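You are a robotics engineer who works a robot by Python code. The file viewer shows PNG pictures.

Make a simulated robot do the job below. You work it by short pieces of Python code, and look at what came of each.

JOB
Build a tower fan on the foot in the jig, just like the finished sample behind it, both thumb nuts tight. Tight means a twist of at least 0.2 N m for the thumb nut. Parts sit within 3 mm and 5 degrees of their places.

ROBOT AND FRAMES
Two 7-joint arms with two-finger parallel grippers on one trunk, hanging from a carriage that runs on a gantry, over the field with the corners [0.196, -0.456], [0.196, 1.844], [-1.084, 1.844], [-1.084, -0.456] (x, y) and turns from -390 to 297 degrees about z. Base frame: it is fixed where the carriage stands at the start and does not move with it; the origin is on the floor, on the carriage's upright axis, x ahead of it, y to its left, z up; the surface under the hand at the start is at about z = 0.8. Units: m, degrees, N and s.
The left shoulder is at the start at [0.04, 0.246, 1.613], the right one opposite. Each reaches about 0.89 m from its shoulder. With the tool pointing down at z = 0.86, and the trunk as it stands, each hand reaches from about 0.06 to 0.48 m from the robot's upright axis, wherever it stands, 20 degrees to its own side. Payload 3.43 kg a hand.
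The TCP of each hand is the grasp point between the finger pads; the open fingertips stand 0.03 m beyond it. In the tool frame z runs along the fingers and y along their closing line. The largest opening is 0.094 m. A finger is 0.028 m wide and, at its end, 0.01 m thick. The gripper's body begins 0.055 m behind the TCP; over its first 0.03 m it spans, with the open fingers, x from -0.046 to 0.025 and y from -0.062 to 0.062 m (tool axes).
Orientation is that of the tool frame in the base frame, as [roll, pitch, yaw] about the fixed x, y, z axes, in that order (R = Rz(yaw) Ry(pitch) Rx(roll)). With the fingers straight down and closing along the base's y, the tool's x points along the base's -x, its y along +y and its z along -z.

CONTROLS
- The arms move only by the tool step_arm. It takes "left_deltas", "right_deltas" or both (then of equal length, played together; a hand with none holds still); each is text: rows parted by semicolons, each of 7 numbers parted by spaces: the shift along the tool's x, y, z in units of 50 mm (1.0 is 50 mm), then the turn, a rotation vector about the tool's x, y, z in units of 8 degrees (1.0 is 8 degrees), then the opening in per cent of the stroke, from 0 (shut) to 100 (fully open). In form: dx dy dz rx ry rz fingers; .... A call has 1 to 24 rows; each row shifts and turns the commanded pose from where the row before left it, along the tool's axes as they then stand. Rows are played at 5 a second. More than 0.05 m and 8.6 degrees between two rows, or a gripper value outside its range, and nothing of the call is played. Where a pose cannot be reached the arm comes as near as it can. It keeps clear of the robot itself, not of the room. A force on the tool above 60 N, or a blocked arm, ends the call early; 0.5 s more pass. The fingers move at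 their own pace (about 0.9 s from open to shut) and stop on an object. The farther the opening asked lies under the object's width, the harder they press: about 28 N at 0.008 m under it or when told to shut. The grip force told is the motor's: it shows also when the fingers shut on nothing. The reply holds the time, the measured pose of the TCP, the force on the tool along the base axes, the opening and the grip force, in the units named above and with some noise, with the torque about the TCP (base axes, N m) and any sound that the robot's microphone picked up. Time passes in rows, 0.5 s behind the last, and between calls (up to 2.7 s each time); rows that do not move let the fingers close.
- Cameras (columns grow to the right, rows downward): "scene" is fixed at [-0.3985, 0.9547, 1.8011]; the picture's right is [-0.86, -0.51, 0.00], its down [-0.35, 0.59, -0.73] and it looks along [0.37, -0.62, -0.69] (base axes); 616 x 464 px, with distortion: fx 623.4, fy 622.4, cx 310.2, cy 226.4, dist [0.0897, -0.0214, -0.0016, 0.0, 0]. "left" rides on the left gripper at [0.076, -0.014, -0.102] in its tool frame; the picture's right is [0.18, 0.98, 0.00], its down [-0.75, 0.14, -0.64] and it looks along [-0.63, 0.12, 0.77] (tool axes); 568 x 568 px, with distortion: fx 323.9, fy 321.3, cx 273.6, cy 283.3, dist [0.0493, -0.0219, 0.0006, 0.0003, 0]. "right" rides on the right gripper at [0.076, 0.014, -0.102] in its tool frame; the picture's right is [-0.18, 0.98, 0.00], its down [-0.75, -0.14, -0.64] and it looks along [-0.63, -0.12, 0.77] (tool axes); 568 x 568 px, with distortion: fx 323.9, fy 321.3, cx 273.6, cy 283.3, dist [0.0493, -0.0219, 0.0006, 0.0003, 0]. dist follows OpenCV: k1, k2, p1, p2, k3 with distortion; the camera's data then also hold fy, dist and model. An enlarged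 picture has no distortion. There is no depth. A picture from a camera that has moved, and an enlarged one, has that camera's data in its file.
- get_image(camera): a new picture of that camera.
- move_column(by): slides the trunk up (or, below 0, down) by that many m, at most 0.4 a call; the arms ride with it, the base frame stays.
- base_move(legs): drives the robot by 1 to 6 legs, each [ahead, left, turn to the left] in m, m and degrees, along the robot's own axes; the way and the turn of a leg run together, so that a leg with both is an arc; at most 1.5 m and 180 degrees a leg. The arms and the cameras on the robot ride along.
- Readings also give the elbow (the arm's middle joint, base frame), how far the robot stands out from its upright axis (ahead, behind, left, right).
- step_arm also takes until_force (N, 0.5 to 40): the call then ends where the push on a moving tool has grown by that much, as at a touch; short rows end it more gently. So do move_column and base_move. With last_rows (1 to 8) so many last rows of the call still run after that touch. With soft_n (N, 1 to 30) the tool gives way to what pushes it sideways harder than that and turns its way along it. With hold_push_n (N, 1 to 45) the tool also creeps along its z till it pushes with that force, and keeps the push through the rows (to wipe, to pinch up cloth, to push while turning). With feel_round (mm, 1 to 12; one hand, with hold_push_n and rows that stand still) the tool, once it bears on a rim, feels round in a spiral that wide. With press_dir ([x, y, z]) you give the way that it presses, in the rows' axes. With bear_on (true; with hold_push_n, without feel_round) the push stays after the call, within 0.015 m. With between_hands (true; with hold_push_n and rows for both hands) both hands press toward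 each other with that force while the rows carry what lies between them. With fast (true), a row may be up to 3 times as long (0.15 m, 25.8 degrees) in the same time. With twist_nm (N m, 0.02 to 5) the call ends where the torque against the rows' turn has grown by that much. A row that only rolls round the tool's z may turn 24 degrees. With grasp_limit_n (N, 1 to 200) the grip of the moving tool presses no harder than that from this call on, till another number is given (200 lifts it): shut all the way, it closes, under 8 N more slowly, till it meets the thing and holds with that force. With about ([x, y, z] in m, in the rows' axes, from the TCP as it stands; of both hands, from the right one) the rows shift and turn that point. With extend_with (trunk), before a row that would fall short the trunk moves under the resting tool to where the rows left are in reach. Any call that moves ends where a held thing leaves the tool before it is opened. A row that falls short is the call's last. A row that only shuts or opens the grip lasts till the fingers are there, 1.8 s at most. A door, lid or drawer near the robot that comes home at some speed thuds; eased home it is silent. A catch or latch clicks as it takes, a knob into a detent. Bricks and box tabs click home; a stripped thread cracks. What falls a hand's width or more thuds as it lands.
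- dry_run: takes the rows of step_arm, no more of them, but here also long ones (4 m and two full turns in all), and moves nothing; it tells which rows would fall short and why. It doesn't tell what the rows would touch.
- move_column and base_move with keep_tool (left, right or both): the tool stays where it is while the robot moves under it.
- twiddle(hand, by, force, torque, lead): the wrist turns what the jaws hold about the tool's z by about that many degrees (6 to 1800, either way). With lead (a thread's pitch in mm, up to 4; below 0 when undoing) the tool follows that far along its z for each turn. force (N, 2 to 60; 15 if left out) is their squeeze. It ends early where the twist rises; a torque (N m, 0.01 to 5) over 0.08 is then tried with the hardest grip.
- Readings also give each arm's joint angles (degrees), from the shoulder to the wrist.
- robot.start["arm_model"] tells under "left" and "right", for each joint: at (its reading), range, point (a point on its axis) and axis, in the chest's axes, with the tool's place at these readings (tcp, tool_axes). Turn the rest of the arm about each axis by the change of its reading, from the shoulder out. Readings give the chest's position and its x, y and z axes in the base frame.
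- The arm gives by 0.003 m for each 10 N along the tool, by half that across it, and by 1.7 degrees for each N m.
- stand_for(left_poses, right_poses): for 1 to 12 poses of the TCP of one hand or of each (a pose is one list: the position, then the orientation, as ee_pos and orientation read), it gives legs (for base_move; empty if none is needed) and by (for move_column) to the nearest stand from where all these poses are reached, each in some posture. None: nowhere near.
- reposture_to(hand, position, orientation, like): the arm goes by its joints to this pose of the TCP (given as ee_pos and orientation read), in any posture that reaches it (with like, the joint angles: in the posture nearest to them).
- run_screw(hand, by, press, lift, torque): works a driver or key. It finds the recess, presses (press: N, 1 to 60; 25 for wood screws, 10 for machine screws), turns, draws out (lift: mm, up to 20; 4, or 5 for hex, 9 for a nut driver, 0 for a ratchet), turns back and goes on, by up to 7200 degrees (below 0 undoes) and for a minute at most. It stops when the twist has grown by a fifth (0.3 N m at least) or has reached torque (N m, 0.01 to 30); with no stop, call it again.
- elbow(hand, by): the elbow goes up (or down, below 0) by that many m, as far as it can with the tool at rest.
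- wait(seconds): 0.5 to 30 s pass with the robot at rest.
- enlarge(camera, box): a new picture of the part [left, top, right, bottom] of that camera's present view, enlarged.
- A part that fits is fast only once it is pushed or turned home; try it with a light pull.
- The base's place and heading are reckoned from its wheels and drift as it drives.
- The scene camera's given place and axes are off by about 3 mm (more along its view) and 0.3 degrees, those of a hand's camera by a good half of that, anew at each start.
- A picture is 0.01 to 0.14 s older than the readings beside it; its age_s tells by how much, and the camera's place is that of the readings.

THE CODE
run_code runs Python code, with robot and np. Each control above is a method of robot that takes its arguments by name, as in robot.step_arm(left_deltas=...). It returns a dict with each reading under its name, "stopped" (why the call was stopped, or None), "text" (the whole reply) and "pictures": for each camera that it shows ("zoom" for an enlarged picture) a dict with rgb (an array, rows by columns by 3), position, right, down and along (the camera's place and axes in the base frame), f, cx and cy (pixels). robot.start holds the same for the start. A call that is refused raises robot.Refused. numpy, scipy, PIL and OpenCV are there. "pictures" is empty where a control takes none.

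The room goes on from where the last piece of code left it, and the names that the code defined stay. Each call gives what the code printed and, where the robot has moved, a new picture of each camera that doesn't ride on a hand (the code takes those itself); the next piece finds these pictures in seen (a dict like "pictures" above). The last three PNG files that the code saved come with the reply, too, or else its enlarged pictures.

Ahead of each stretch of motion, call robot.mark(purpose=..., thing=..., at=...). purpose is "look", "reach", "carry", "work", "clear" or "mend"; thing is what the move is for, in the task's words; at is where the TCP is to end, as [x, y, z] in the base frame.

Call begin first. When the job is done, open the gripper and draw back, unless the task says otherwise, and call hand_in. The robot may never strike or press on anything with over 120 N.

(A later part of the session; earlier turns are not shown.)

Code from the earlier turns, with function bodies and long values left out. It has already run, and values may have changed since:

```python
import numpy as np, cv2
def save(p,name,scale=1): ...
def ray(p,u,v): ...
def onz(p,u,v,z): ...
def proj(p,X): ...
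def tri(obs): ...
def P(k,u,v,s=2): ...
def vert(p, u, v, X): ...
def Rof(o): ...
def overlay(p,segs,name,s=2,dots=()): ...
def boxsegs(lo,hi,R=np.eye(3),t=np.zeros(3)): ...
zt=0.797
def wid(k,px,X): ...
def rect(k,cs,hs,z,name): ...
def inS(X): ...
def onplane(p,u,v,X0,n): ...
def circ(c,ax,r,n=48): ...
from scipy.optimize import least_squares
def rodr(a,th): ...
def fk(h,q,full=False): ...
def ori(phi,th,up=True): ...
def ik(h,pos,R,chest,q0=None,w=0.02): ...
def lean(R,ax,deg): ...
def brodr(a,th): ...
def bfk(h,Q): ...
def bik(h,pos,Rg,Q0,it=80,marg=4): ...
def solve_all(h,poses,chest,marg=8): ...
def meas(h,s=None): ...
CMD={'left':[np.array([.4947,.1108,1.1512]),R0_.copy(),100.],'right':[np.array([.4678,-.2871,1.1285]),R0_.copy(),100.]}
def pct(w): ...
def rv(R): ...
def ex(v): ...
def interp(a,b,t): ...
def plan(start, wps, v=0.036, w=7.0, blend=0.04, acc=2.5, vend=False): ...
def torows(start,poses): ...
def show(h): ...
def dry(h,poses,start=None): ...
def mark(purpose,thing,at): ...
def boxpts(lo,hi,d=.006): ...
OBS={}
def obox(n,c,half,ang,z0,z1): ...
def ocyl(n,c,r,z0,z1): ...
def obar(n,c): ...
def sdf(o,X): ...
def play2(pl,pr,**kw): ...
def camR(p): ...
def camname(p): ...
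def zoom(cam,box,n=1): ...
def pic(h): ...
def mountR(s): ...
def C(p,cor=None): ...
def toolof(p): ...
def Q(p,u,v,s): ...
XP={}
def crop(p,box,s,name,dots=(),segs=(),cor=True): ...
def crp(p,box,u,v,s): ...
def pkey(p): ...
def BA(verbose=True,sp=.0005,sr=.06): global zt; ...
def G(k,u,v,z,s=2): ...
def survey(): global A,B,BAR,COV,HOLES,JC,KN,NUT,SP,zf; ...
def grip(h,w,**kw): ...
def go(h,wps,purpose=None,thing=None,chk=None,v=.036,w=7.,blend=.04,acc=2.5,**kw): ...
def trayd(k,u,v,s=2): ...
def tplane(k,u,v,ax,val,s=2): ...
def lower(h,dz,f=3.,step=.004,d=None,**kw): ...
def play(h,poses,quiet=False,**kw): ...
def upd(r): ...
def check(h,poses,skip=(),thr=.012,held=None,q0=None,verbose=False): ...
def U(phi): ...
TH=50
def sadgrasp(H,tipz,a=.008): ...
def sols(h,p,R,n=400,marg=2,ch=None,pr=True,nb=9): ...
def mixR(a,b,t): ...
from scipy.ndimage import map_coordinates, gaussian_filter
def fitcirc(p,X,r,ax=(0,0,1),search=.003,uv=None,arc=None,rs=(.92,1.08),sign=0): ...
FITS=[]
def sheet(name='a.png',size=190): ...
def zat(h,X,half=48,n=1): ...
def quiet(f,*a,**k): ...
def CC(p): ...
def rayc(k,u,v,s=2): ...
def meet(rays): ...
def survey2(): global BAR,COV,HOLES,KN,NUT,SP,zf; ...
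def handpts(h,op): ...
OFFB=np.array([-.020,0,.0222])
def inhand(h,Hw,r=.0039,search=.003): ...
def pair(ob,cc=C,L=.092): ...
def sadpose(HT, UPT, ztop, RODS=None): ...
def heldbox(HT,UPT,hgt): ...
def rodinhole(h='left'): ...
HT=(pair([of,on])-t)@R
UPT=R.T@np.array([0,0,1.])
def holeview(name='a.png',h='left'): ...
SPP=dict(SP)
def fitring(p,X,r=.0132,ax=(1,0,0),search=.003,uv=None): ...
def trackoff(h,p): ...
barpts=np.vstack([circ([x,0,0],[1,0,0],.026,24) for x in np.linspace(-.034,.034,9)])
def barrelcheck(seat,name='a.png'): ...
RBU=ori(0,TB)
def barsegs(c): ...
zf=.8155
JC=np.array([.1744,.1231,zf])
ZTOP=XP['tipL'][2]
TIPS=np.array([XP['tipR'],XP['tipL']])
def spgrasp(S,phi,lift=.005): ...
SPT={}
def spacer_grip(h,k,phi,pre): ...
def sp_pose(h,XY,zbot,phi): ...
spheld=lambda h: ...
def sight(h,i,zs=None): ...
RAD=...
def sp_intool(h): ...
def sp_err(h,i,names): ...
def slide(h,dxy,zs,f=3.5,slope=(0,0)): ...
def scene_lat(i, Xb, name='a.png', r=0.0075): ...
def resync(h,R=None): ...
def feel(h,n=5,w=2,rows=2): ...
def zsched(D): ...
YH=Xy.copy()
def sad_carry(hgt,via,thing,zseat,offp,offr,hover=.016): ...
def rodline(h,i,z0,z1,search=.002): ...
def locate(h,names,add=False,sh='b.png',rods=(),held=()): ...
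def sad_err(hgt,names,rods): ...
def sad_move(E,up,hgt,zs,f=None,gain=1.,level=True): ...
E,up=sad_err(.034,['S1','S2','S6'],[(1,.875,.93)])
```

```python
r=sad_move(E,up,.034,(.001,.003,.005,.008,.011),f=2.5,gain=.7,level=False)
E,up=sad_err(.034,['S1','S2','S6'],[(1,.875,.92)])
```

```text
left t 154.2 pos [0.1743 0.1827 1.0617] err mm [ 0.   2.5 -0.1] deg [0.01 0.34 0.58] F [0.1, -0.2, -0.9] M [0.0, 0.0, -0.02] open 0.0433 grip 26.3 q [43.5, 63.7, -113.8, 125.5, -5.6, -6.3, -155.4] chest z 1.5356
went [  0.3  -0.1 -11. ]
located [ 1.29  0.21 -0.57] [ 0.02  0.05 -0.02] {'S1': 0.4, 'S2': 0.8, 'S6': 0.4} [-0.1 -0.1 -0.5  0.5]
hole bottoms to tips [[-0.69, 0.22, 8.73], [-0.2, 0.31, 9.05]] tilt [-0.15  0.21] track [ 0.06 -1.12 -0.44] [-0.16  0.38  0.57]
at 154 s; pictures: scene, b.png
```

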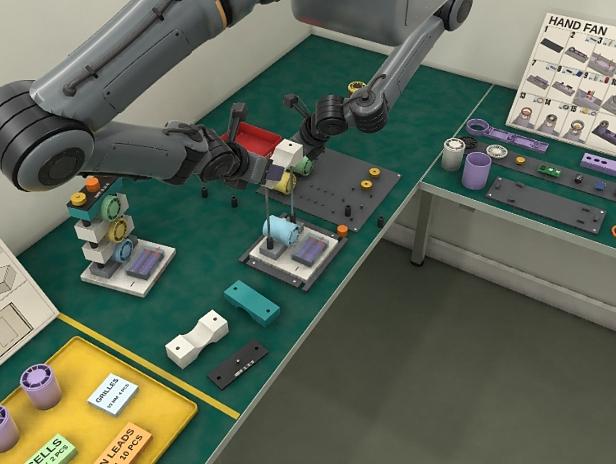

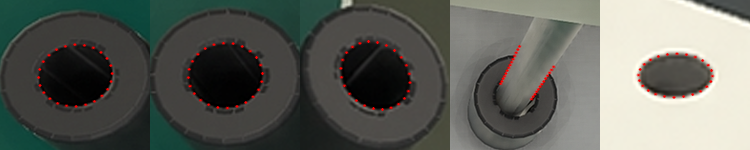

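```python
r=sad_move(E,up,.034,(.001,.003,.005,.0065,.008,.0095,.012,.016,.022),f=2.5,gain=.55,level=False)
E,up=sad_err(.034,['S1','S2','S6'],[(1,.875,.91)])
```

```text
left t 156.4 pos [0.1735 0.1814 1.0396] err mm [-0.7  1.  -0.2] deg [0.01 0.21 0.7 ] F [1.4, 0.2, -1.1] M [0.04, -0.05, 0.03] open 0.0433 grip 26.5 q [41.5, 61.6, -113.9, 121.6, -3.8, -4.9, -156.7] chest z 1.5356
went [ -0.1   0.1 -22. ]
located [ 0.72 -0.12 -0.38] [-0.05  0.03  0.03] {'S2': 0.7, 'S6': 0.5} [ 0.2  0.2 -0.3  0.5]
hole bottoms to tips [[0.04, -0.05, 30.32], [0.62, 0.04, 30.53]] tilt [-0.22  0.14] track [-0.74 -1.06  0.1 ] [-0.09  0.3   0.79]
at 156 s; pictures: scene, b.png
```

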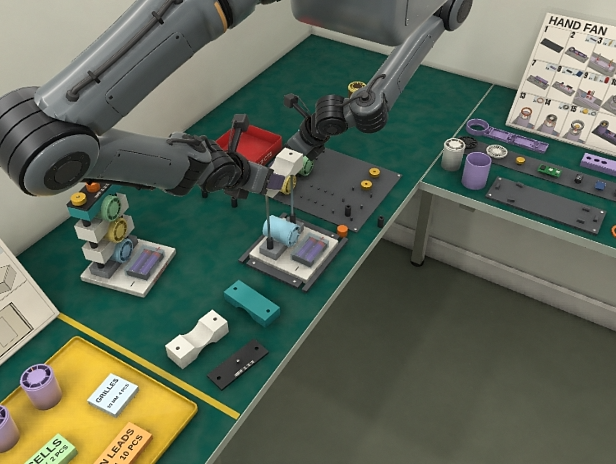

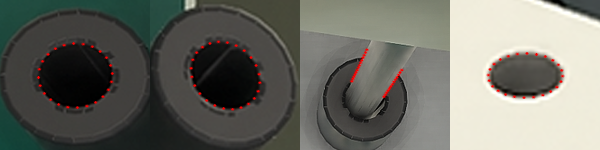

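```python
r=sad_move(E+[.0002,0,0],up,.034,zsched(.1347),f=5,gain=.8,level=False)
zs,Hw=holeview(); print('top z',Hw[:,2])
Z=zat('scene',JC+[0,-.01,.05],51,1); save(Z,'b.png',1.5)
```

```text
>> stopped in row 13 (left hand): the force on the tool changed by as much as was asked; the commanded pose now lies on the row's line, as far along as the tool got
left t 163.0 pos [0.1736 0.1797 0.9053] err mm [-1.3 -0.7  0. ] deg [0.11 0.21 0.69] F [0.1, 0.2, 0.6] M [0.02, 0.01, 0.07] open 0.0433 grip 26.3 q [32.2, 45.9, -114.4, 93.1, 4.0, 7.0, -158.0] chest z 1.5375
went [   0.7   -0.  -134.5]
by pose [[0.63, 0.47, -132.67], [0.82, 0.39, -132.73]]
top z [0.894  0.8939]
at 163 s; pictures: scene, a.png, b.png
```

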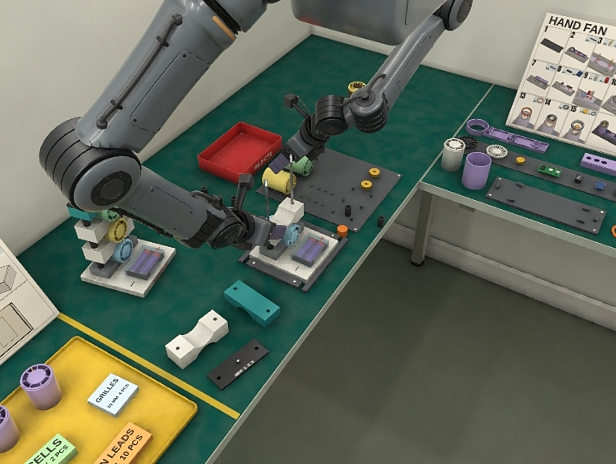

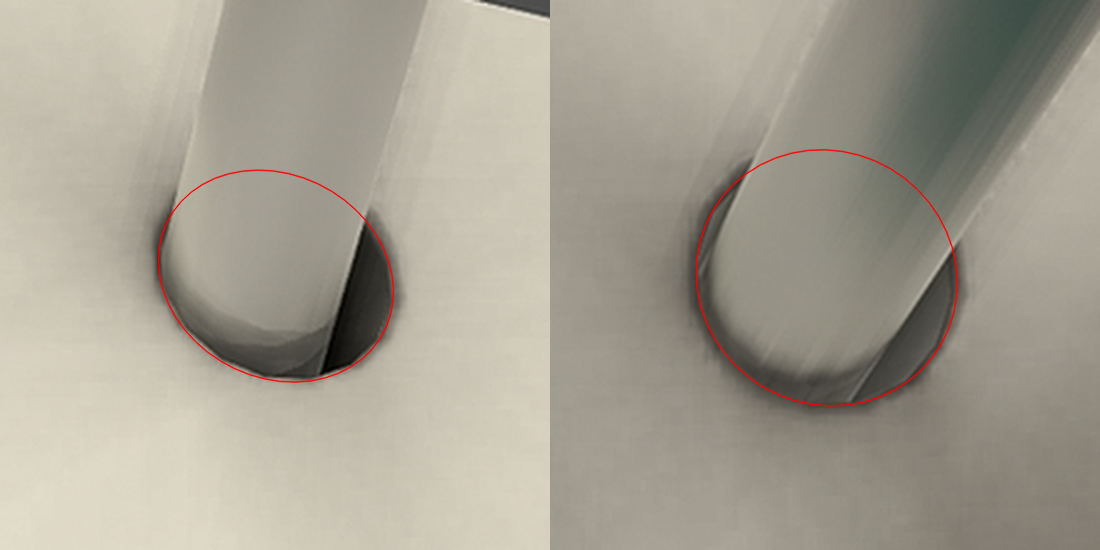

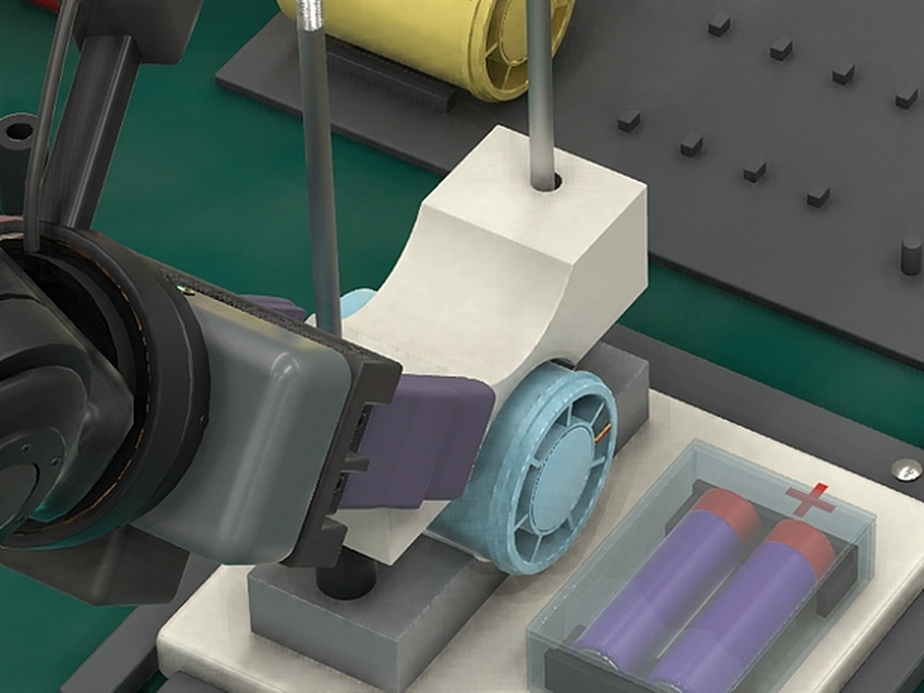

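```python
obox('T1',JC,[.022,.058],0,zf+.046,zf+.08)
sp,sR=spgrasp(SPP['S2'],-90)
c=CMD['left']; c0=[c[0],c[1],pct(.054)]
pl=plan(c0,[(c[0]+[0,.05,.02],None,None,.025),([.28,.215,.93],ori(-90,TH),pct(.04),.05),(sp+[0,.012,.07],sR,pct(.03),.03),(sp+[0,0,.04],sR,pct(.03))])
q=check('left',pl,thr=.02); txt=dry('left',pl); print(txt)
if 'every row' in txt:
    mark('clear','white saddle',c[0]+[0,.05,.02]); grip('left',.054)
    mark('reach','spacer',sp); play('left',pl)
    t,R=locate('right',['S1','S2'],sh=None); off=t-CMD['right'][0]; print(off*1000)
    R14=pic('right'); z=zat('right',YH+[.03,0,0],90,2); overlay(C(z),barsegs(YH+[.0338,0,0]),'a.png',1.6)
```

```text
check left 12 rows; ik err 0.0 margin 13 j 7 dq 6 q end [  40.   22. -108.   63.   -7.   17. -146.] ; near: tip-T1 5@0, fing-T1 10@0
every row is in reach
left t 163.8 pos [0.1736 0.1798 0.9053] err mm [-1.3 -0.6  0. ] deg [0.11 0.21 0.69] F [0.1, 0.3, -0.1] M [-0.03, -0.01, 0.0] open 0.0544 grip 0.0 q [32.2, 45.9, -114.4, 93.1, 3.9, 7.0, -158.0] chest z 1.5375
left t 167.1 pos [0.3488 0.0826 0.8746] err mm [ 0.6  2.  -0.4] deg [0.3  0.07 0.32] F [-0.4, 0.1, -0.2] M [-0.01, 0.0, 0.02] open 0.03 grip 0.0 q [39.8, 22.1, -106.9, 63.2, -8.0, 16.6, -146.5] chest z 1.5375
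located [-1.26  0.23  0.07] [0.01 0.04 0.  ] {'S1': 0.4, 'S2': 0.6} []
[ 0.7163 -1.8143  0.2714]
at 167 s; pictures: scene, a.png
```

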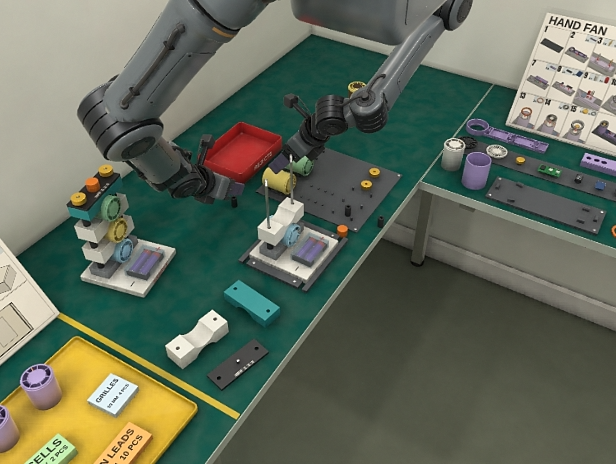

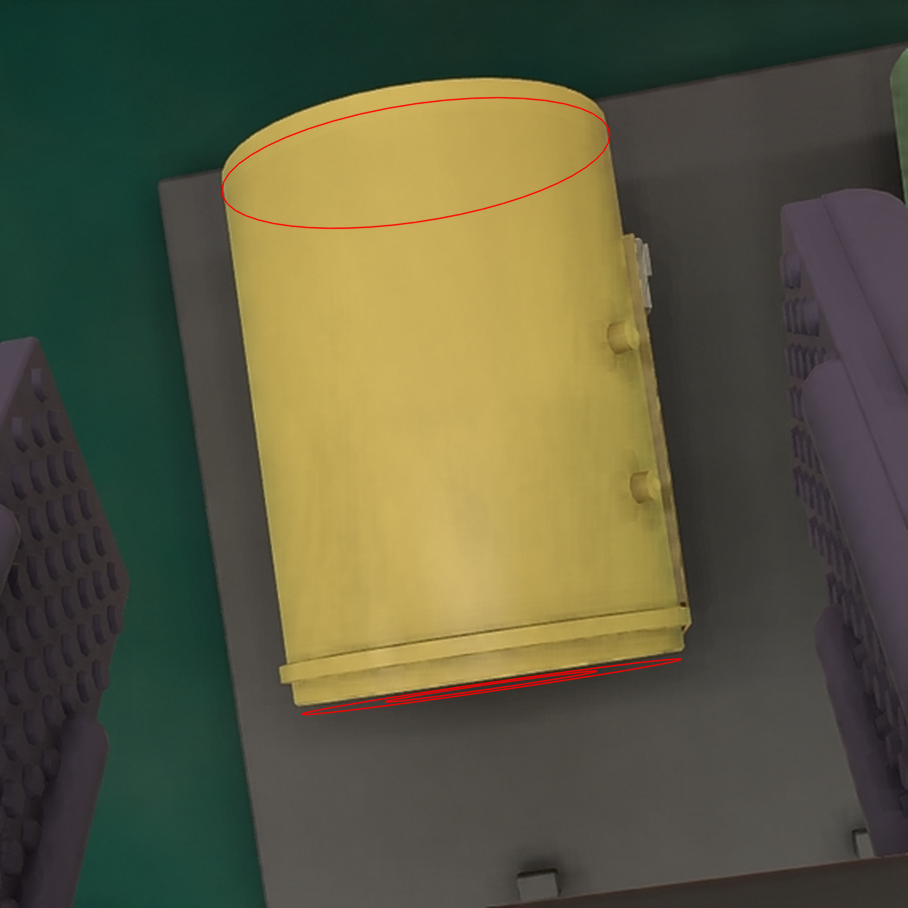

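```python
def barrel_grip(name,hub,off):
    bc=hub+[.034,0,0]; p=bc+OFFB-off
    go('right',[(p+[-.003,0,.03],RBU,None),(p,RBU,pct(.062))],'reach',name+' fan barrel',v=.025,acc=2,quiet=True); grip('right',.041); OBS.pop(name,None); return p
def barrel_carry(name,lev,off,go_=True):
    seat=JC+[0,0,.033+.06*lev]; pp=seat+OFFB-off; c=CMD['right']
    pr=plan(c,[(c[0]+[-.01,0,.07],None,None,.04),([.095,-.04,pp[2]+.03],None,None,.06),([.09,pp[1],pp[2]+.035],None,None,.035),(pp+[-.02,0,.032],None,None,.015),(pp+[0,0,.016],None,None)])
    q=check('right',pr,held=(barpts-OFFB)@RBU,thr=.015); txt=dry('right',pr+plan(pr[-1],[(pp,None,None)])); print(txt)
    if 'every row' in txt and go_: mark('carry',name+' fan barrel',pp); play('right',pr)
    return seat,pr
p=barrel_grip('yellow',YH,off)
R15=pic('right'); zy=zoom('right',[150,90,410,350],2); save(zy,'a.png',1.6)
seat,pr=barrel_carry('yellow',1,np.array([.001,-.0018,.0005]),False)
```

```text
right t 169.4 pos [ 0.2697 -0.042   0.8524] err mm [ 1.2 -1.6 -0.7] deg [0.  0.2 0. ] F [0.5, 0.1, 0.5] M [0.02, 0.02, 0.03] open 0.0498 grip 24.3 q [-2.0, 25.4, -77.7, 80.8, 44.5, -37.7, -134.4] chest z 1.5375
check right 15 rows; ik err 0.0 margin 1 j 5 dq 7 q end [ -15.    4.  -84.   82.   76.  -36. -166.] ; near: held-T1 3@14, fing-rodL 8@14, tip-rodL 10@14, fing-rodR 11@14, held-table 12@0, held-mat 12@0, tip-rodR 14@14
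every row is in reach
at 169 s; pictures: scene, a.png
```

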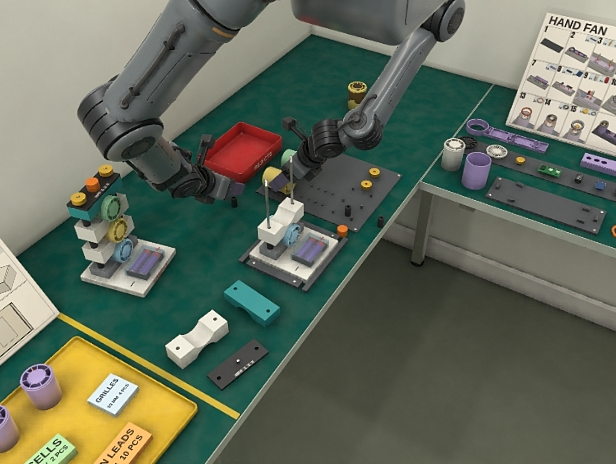

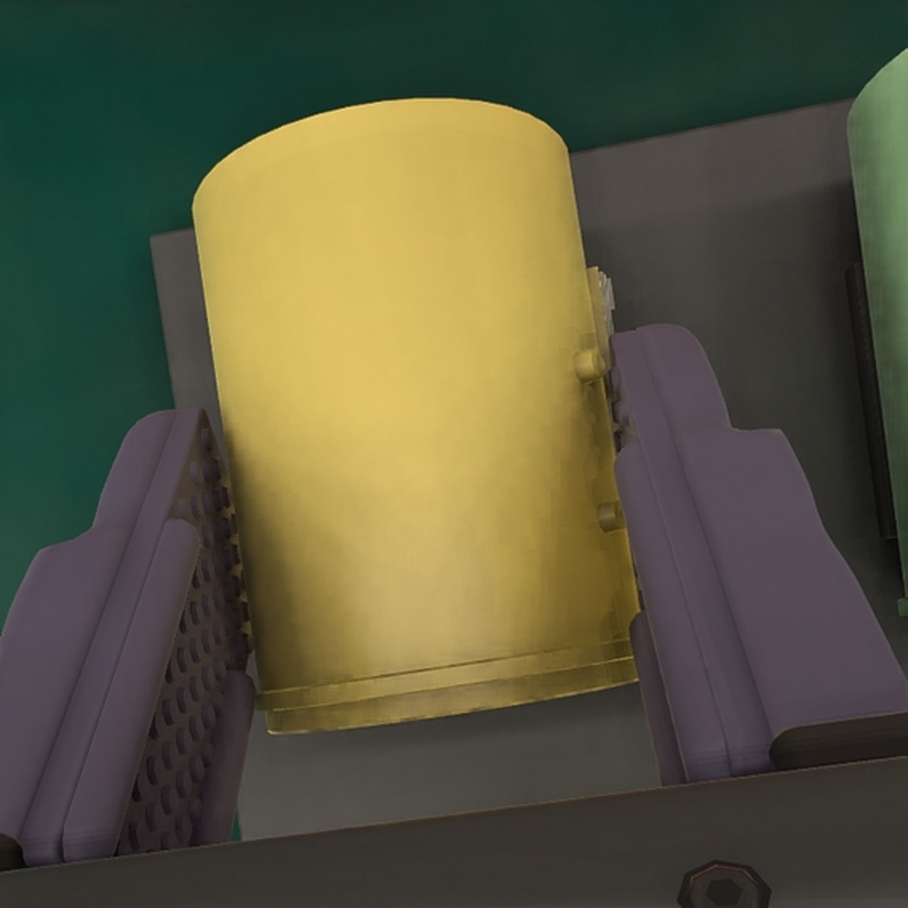

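```python
mark('carry','yellow fan barrel',seat+OFFB); play('right',pr)
def barsegs(c): return [circ(c+[x,0,0],[1,0,0],r) for x,r in((-.034,.0137),(-.034,.0245),(.034,.0249))]
def barrel_in_tool(z,c):
    # barrel centre in the tool frame from the outlines of its two ends
    t,R=toolof(z); q=C(z); top=lambda E:(E[:,1]<-.0*np.abs(E[:,1]).max()-E[:,0]*.18)
    return R.T@(c-t)
t,R=toolof(R15); BT=R.T@(YH+[.034,0,0]-t); overlay(C(zy),barsegs(YH+[.034,0,0]),'c.png',1.6)
R16=pic('right'); t,R=toolof(R16); bc=R@BT+t; print('by pose',(bc-seat)*1000)
z=zoom('right',[110,70,450,410],2); rs=[(circ(np.r_[TIPS[i][:2],zz],[0,0,1],.003),(0,0,255)) for i in(0,1) for zz in(zf+.08,zf+.11,zf+.14)]
overlay(C(z),barsegs(bc)+rs,'a.png',2)
Z=zat('scene',bc,51,2); overlay(C(Z),barsegs(bc)+rs,'b.png',2)
```

```text
right t 172.9 pos [0.1546 0.1247 0.9459] err mm [ 1.2 -0.2 -0.3] deg [0.  0.2 0. ] F [0.0, -0.3, -0.2] M [0.01, 0.01, 0.0] open 0.0498 grip 24.2 q [-20.0, 2.4, -76.8, 83.9, 71.8, -30.4, -170.4] chest z 1.5375
by pose [ 0.5816  0.4439 15.8622]
at 173 s; pictures: scene, c.png, a.png, b.png
```

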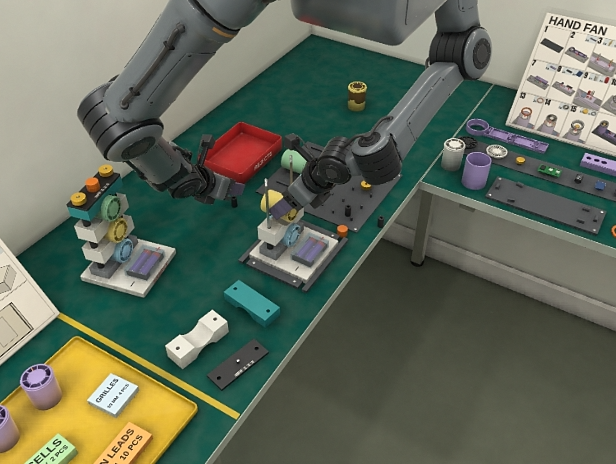

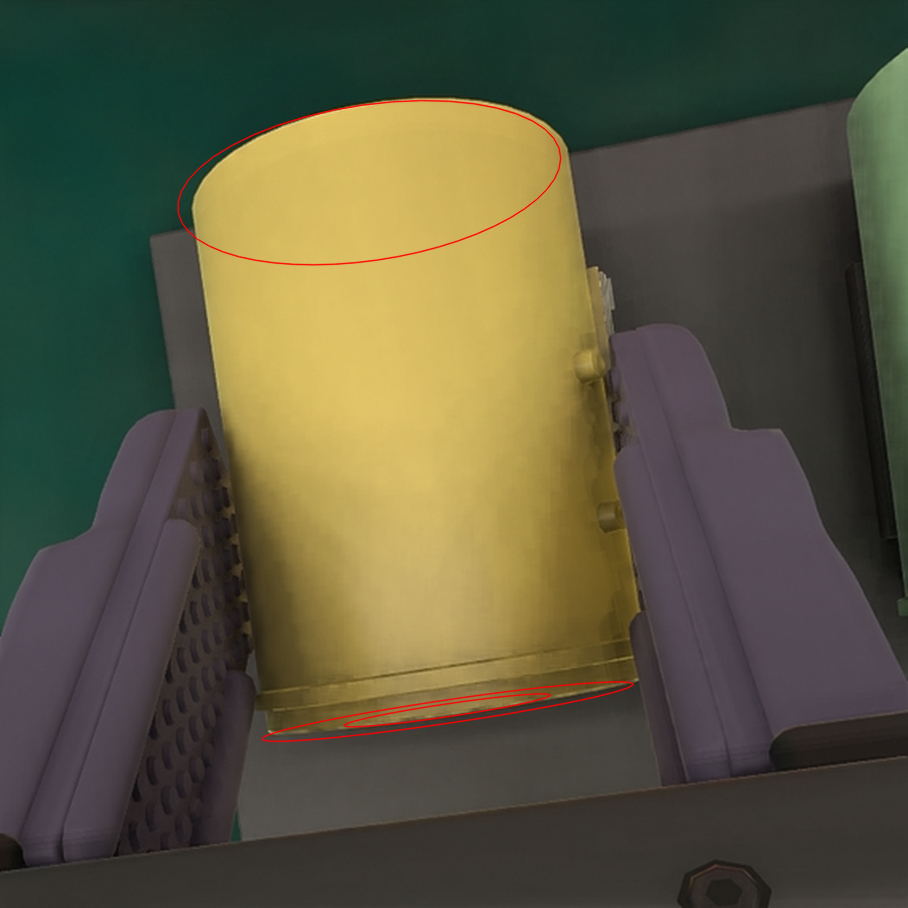

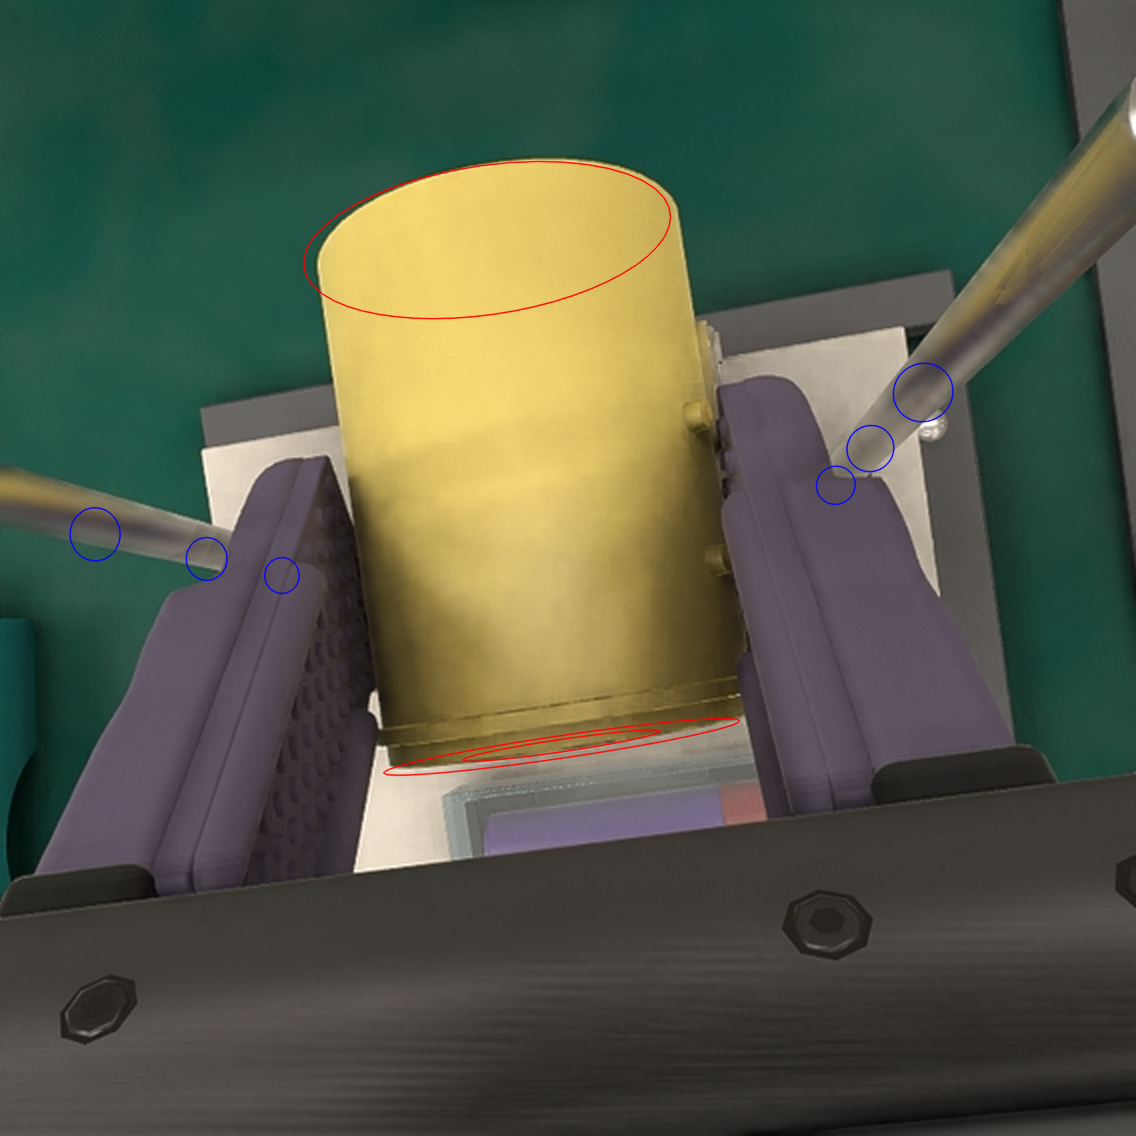

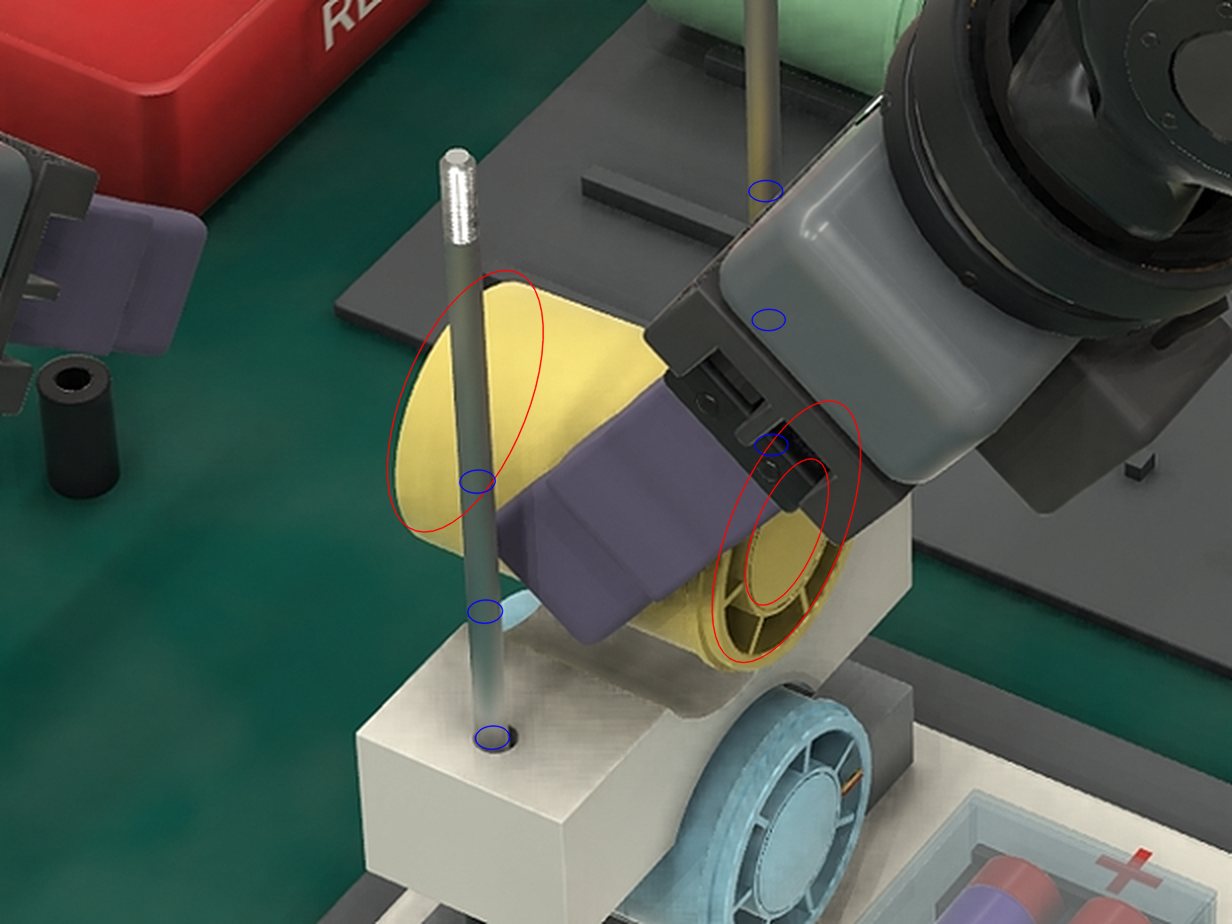

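```python
r=slide('right',(-.0003,.0008),(.004,.008,.011,.013,.015,.0165,.018,.0195),f=3)
obar('B1',seat)
sp5,sR5=spgrasp(SPP['S5'],90)
c=CMD['right']; c0=[c[0],c[1],pct(.056)]; back=c[0]+[-.045,0,.04]
pr=plan(c0,[(back,None,None,.03),([.07,.0,.96],ori(35,42),pct(.04),.05),(sp5+[0,-.012,.08],sR5,pct(.03),.02),(sp5+[0,-.005,.045],sR5,pct(.03))],w=8)
q=check('right',pr,thr=.015); print(dry('right',pr)); q=check('right',plan(pr[-1],[(sp5,None,pct(.026))]),q0=q,thr=.015)
z=zoom('right',[110,70,450,410],1); save(z,'a.png',1.5)
```

```text
>> stopped in row 8 (right hand): the force on the tool changed by as much as was asked; the commanded pose now lies on the row's line, as far along as the tool got
right t 174.9 pos [0.1549 0.1244 0.9307] err mm [ 1.8 -1.3 -0. ] deg [ 0.   0.2 -0.1] F [-0.2, -0.9, 1.1] M [-0.02, -0.02, -0.01] open 0.0498 grip 24.1 q [-19.5, 1.8, -76.1, 80.5, 69.5, -29.7, -167.3] chest z 1.5374
went [ -0.3   0.8 -15.5]
check right 16 rows; ik err 0.0 margin 1 j 7 dq 10 q end [  21.   50. -113.   91.    9.   11. -166.] ; near: tip-B1 -1@0, tip-rodL 2@0, fing-B1 4@0, tip-rodR 7@0, tip-T1 8@0, fing-rodL 10@0, fing-rodR 11@0
every row is in reach
check right 4 rows; ik err 0.0 margin 6 j 7 dq 5 q end [  18.   43. -112.   79.   10.   15. -165.] ; near: tip-S5 6@3, tip-table 8@3, tip-mat 9@3, fing-S5 13@3
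at 175 s; pictures: scene, a.png
```

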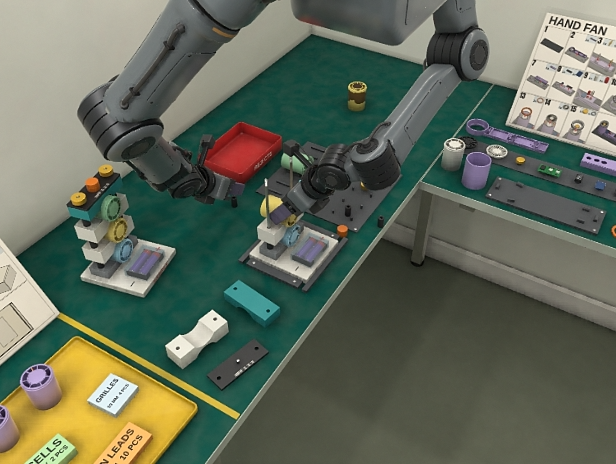

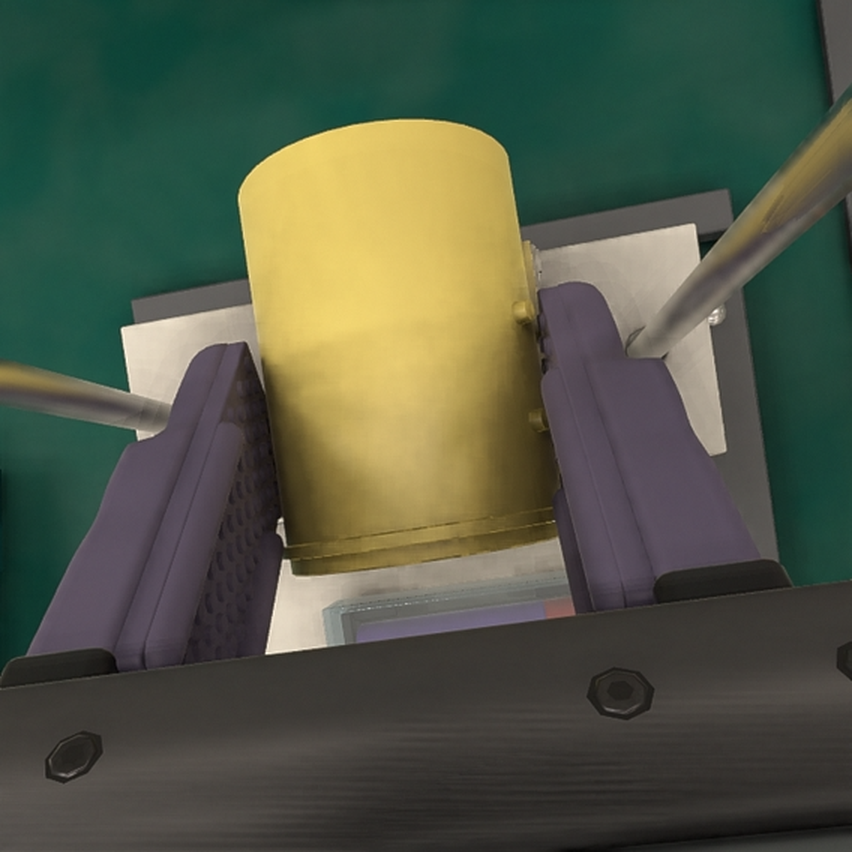

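```python
for i,q_ in enumerate([(522,300),(743,385),(861,246),(644,163),(759,26),(975,104)]):
    X=G('knob',*q_,zt+.003+.011); ocyl(f'peg{i}',X,.003,zt,X[2]); print(X,end=' ')
q=check('right',[(sp5,sR5,pct(.026))],q0=q,thr=.012)
mark('clear','yellow fan barrel',back); grip('right',.056)
mark('reach','spacer',sp5); play('right',pr)
def hubcheck(seat):
    Z=zat('scene',seat,51,3); o,r_=fitring(Z,seat-[.034,0,0],r=.0137); FITS.clear(); q=C(Z)
    print('hub: at y 0',((onplane(q,o[1],o[2],seat,np.array([0,1.,0]))-seat)*1000).round(1),'at z 0',((onz(q,o[1],o[2],seat[2])-seat)*1000).round(1),round(r_*1000,1)); return Z
Z=hubcheck(seat); save(Z,'c.png',1.5); hubcheck(seat-[0,0,.06])
def spacer_grip(h,k,phi,names):
    t,R=locate(h,names,sh=None); off=t-CMD[h][0]; p,R=spgrasp(SPP[k],phi); print('track',off*1000)
    go(h,[(p-off+[0,0,.022],R,None,.01),(p-off,R,pct(.025))],'reach','spacer',v=.02,acc=2,quiet=True); grip(h,.005); OBS.pop(k,None)
    pc=pic(h); t,R=toolof(pc); o,r_=fitcirc(zat(h,SPP[k],n=2),SPP[k],.0036,search=.003); X=onz(C(o[0]),o[1],o[2],SPP[k][2])
    SPT[h]=(R.T@(X-t),R.T@np.array([0,0,1.]),o); print('in hand',SPT[h][0]*1000,'bore',r_*2000,'moved',(X-SPP[k])*1000); return pc
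pc=spacer_grip('left','S2',-90,['S1','S2']); save(pc,'a.png',1.2); sheet('b.png',250)
```

```text
[ 0.1282 -0.0306  0.8144] [ 0.0787 -0.0312  0.8144] [ 0.0782 -0.0799  0.8144] [ 0.1276 -0.0798  0.8144] [ 0.1283 -0.1303  0.8144] [ 0.0787 -0.1311  0.8144] check right 1 rows; ik err 0.0 margin 7 j 7 dq 0 q end [  18.   43. -112.   79.   10.   15. -165.] ; near: tip-peg1 5@0, tip-S5 6@0, tip-table 8@0, tip-mat 9@0, tip-peg0 9@0
right t 175.7 pos [0.1549 0.1243 0.9307] err mm [ 1.8 -1.4 -0. ] deg [ 0.   0.2 -0.1] F [-0.2, 0.1, 0.5] M [-0.03, -0.02, 0.01] open 0.0558 grip 0.1 q [-19.5, 1.8, -76.1, 80.5, 69.5, -29.7, -167.3] chest z 1.5375
right t 179.3 pos [ 0.0952 -0.0667  0.8832] err mm [-0.8 -2.1 -0.4] deg [ 0.2   0.38 -0.04] F [1.1, -0.9, -0.5] M [-0.03, 0.03, -0.02] open 0.0297 grip 0.0 q [16.8, 50.9, -105.6, 90.5, 4.5, 11.6, -169.0] chest z 1.5374
hub: at y 0 [-32.9  -0.   -1.4] at z 0 [-33.8   1.3  -0. ] 13.7
hub: at y 0 [-34.1  -0.    0. ] at z 0 [-34.  -0.  -0.] 13.6
located [-0.79 -0.29  0.67] [-0.01  0.01 -0.06] {'S1': 0.7, 'S2': 0.7} []
track [-0.9053  0.4535 -0.9606]
left t 181.4 pos [0.3472 0.0818 0.8336] err mm [-1.9  1.6 -2.4] deg [0.2  0.07 0.42] F [-0.1, 0.8, 0.1] M [0.0, 0.01, 0.0] open 0.0137 grip 27.6 q [35.9, 15.2, -107.5, 48.4, -6.1, 23.6, -147.5] chest z 1.5374
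in hand [ 3.5384  0.0832 17.1636] bore 7.151167682091439 moved [-1.259   0.2588  0.    ]
at 181 s; pictures: scene, c.png, a.png, b.png
```

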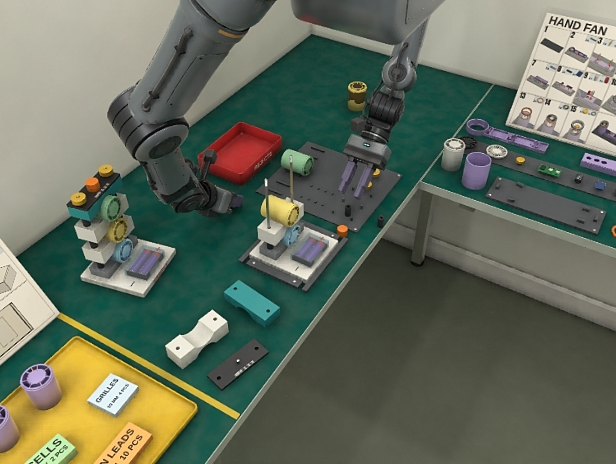

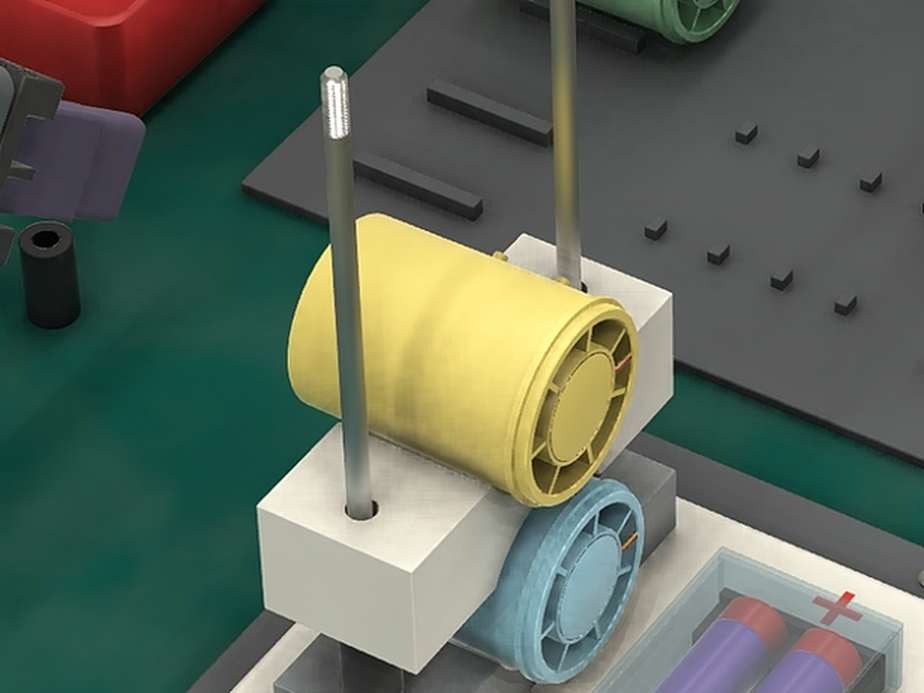

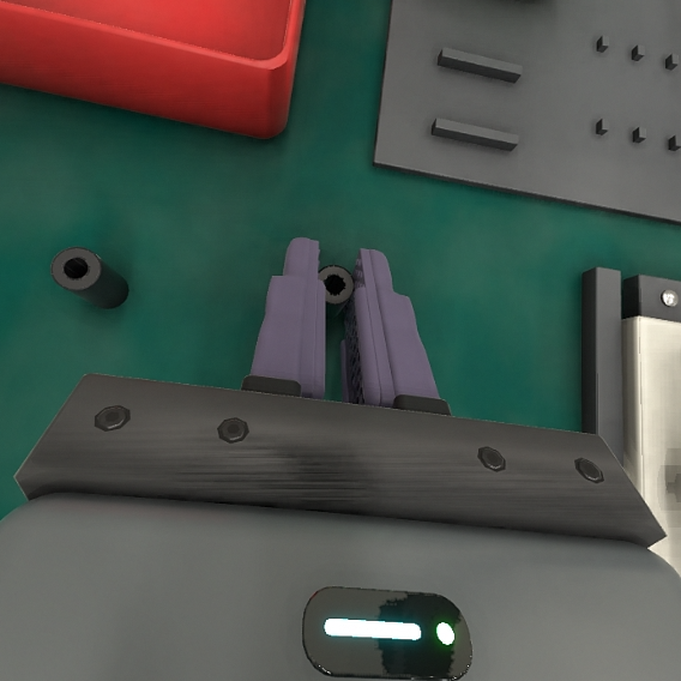

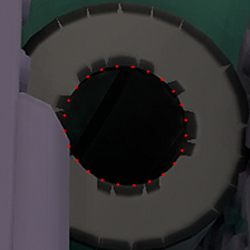

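```python
def sp_carry(h,i,phi,via,off,lev,hover=.014):
    hp,hR=sp_pose(h,TIPS[i],ZTOP+hover,phi); hp=hp-off; c=CMD[h]
    ps=plan(c,[(c[0]+[0,0,.06],None,None,.04),(hp+via,hR,None,.05),(hp+[0,0,.04],hR,None,.012),(hp+[0,0,.02],hR,None)])
    ps=ps[:-1]+[(hp+[0,0,z],hR,c[2]) for z in(.018,.011,.005,.0015,0)]
    check(h,ps,held=spheld(h),thr=.015); txt=dry(h,ps); print(txt)
    if 'every row' in txt: mark('carry','spacer',sp_pose(h,TIPS[i],zf+.02+.06*lev,phi)[0]); play(h,ps)
sp_carry('left',1,-90,[.09,0,0],np.array([-.0007,-.001,0]),1)
L17=pic('left'); overlay(C(L17),[circ(XP[k],[0,0,1],.004) for k in RAD],'c.png',1.3)
LM=['tipR','S1','S5','S6','nut1','nut2']
d=sp_err('left',1,LM); e,n=scene_lat(1,TIPS[1]-d)
```

```text
check left 18 rows; ik err 0.0 margin 11 j 4 dq 11 q end [  45.   66. -114.  128.   -7.   -7. -155.] ; near: held-table 8@0, tip-table 13@0, held-rodL 15@17
every row is in reach
left t 185.3 pos [0.1732 0.1873 1.0736] err mm [-1.7  1.5 -1.4] deg [-0.02 -0.08  0.25] F [0.4, -0.5, -0.1] M [0.0, -0.01, 0.01] open 0.0137 grip 27.0 q [42.6, 66.0, -111.4, 127.5, -7.8, -6.9, -155.6] chest z 1.5374
located [-1.04  0.14 -1.  ] [-0.1   0.1  -0.02] {'tipR': 0.7, 'S1': 0.3, 'S5': 0.8, 'S6': 0.7, 'nut1': 3.0, 'nut2': 1.5} []
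spacer bottom to tip [  0.41   0.45 -12.89] tilt [0.01 0.12] track [-1.17 -1.38 -1.14]
scene: rim [-0.7  -0.5  12.89] side dir [-0.81 -0.59  0.  ] side error (tip - rim) -0.86 predicted -0.59
at 185 s; pictures: scene, c.png, b.png, a.png
```

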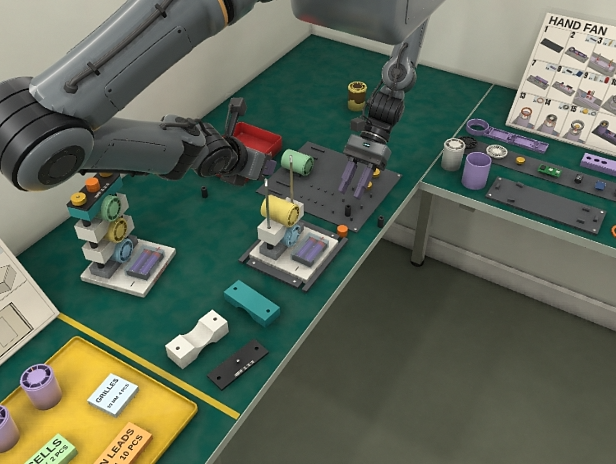

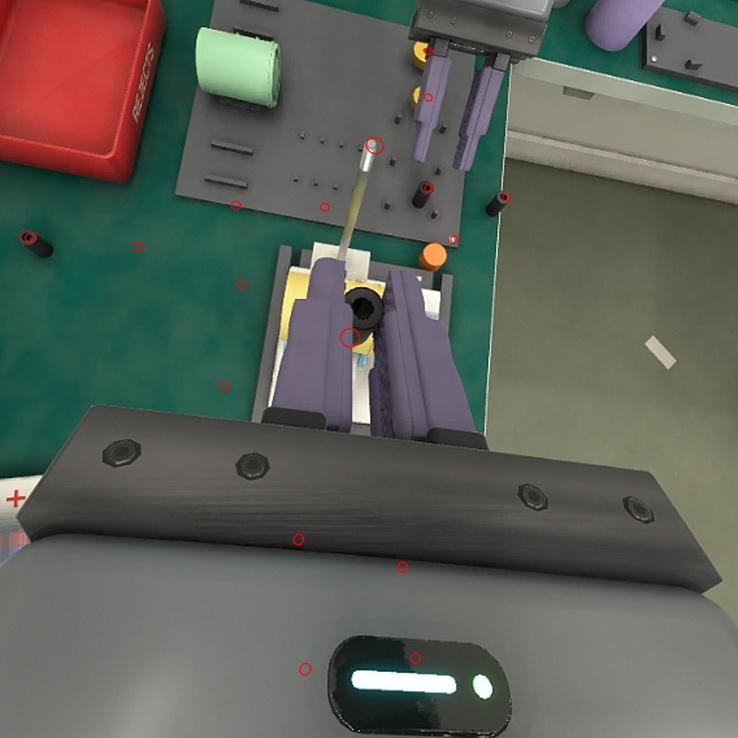

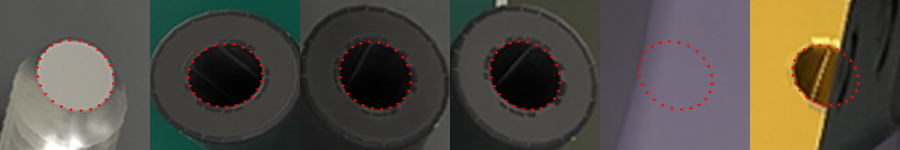

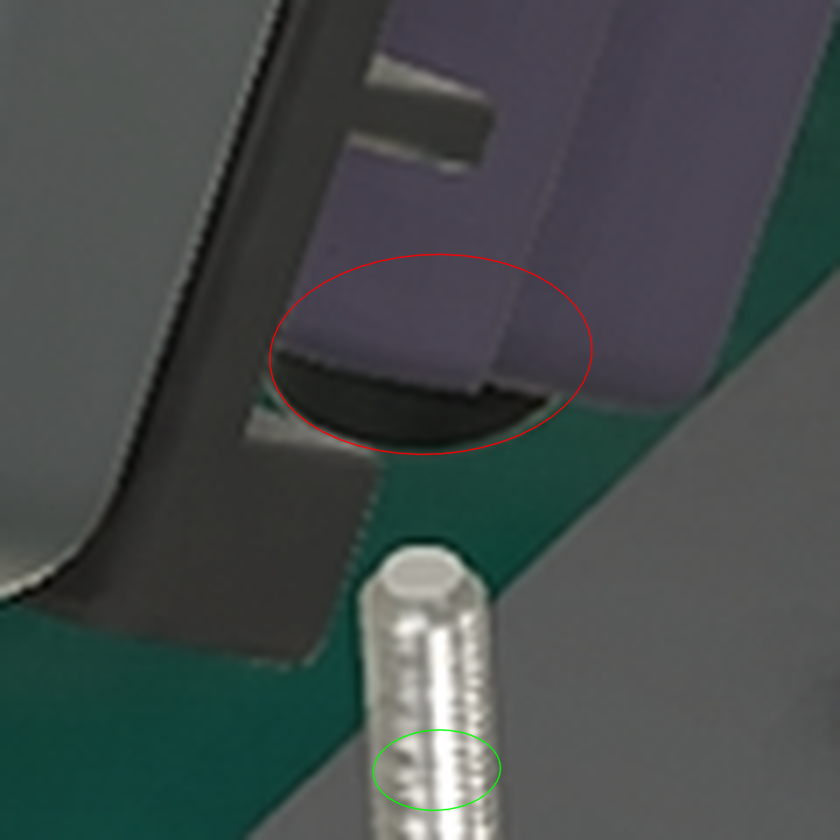

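```python
def thread(h,d,extra=.028,f=3.5):
    c=CMD[h]; p0=c[0].copy(); g=-d[2]; zs=[.002,.005,g-.003,g,g+.003,g+.007,g+.011,g+.014,g+.017,g+.021,g+extra]
    r=play(h,[(p0+np.r_[d[:2]*min(1,z/.005),-z],c[1],c[2]) for z in zs],until_force=f); print('went',((CMD[h][0]-p0)*1000).round(1)); return r
r=thread('left',d)
d=sp_err('left',1,['tipR','S1','S5','S6'])
```

```text
>> stopped in row 11 (left hand): the force on the tool changed by as much as was asked; the commanded pose now lies on the row's line, as far along as the tool got
left t 188.0 pos [0.1744 0.1863 1.0445] err mm [-0.9  0.1 -0. ] deg [-0.02 -0.08  0.25] F [-0.2, 0.3, 0.7] M [0.0, 0.05, -0.03] open 0.0137 grip 27.1 q [42.0, 62.7, -113.5, 122.3, -4.9, -4.9, -156.6] chest z 1.5362
went [  0.4   0.5 -30.5]
located [-0.04  0.13 -0.13] [-0.04  0.02 -0.  ] {'tipR': 0.2, 'S5': 0.4, 'S6': 0.2} []
spacer bottom to tip [-0.83 -0.21 16.36] tilt [0.06 0.08] track [-0.33 -1.19  0.12]
at 188 s; pictures: scene, b.png
```

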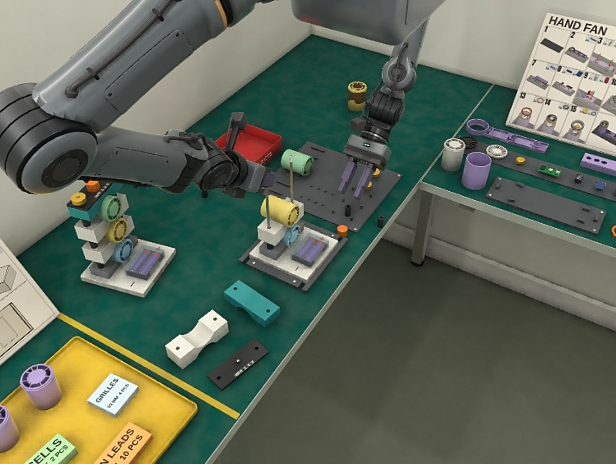

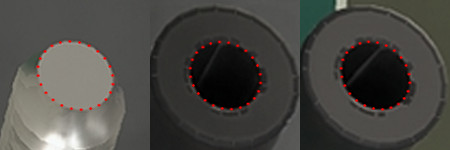

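```python
c=CMD['left']; p0=c[0].copy()
ps=[(p0+x,c[1],c[2]) for x in np.array([[-.0006,-.0001,.0002],[-.0011,-.0002,0],[-.0011,-.0002,-.0015],[-.001,-.0002,-.004],[-.0009,-.0002,-.009],[-.0009,-.0002,-.015]])]
r=play('left',ps,until_force=3.5)
d=sp_err('left',1,['tipR','S1','S5','S6'])
```

```text
left t 189.7 pos [0.1737 0.185  1.0311] err mm [-0.7 -1.   1.6] deg [ 0.08 -0.08  0.35] F [-0.2, -0.2, -1.0] M [-0.02, 0.01, -0.01] open 0.0137 grip 27.2 q [40.7, 61.3, -113.6, 119.6, -3.8, -3.9, -157.2] chest z 1.5362
located [ 0.5  -0.23 -0.39] [-0.08  0.    0.04] {'tipR': 0.4, 'S5': 0.5, 'S6': 0.3} []
spacer bottom to tip [ 0.39 -1.02 30.43] tilt [0.01 0.09] track [-0.68 -0.18  1.04]
at 190 s; pictures: scene, b.png
```

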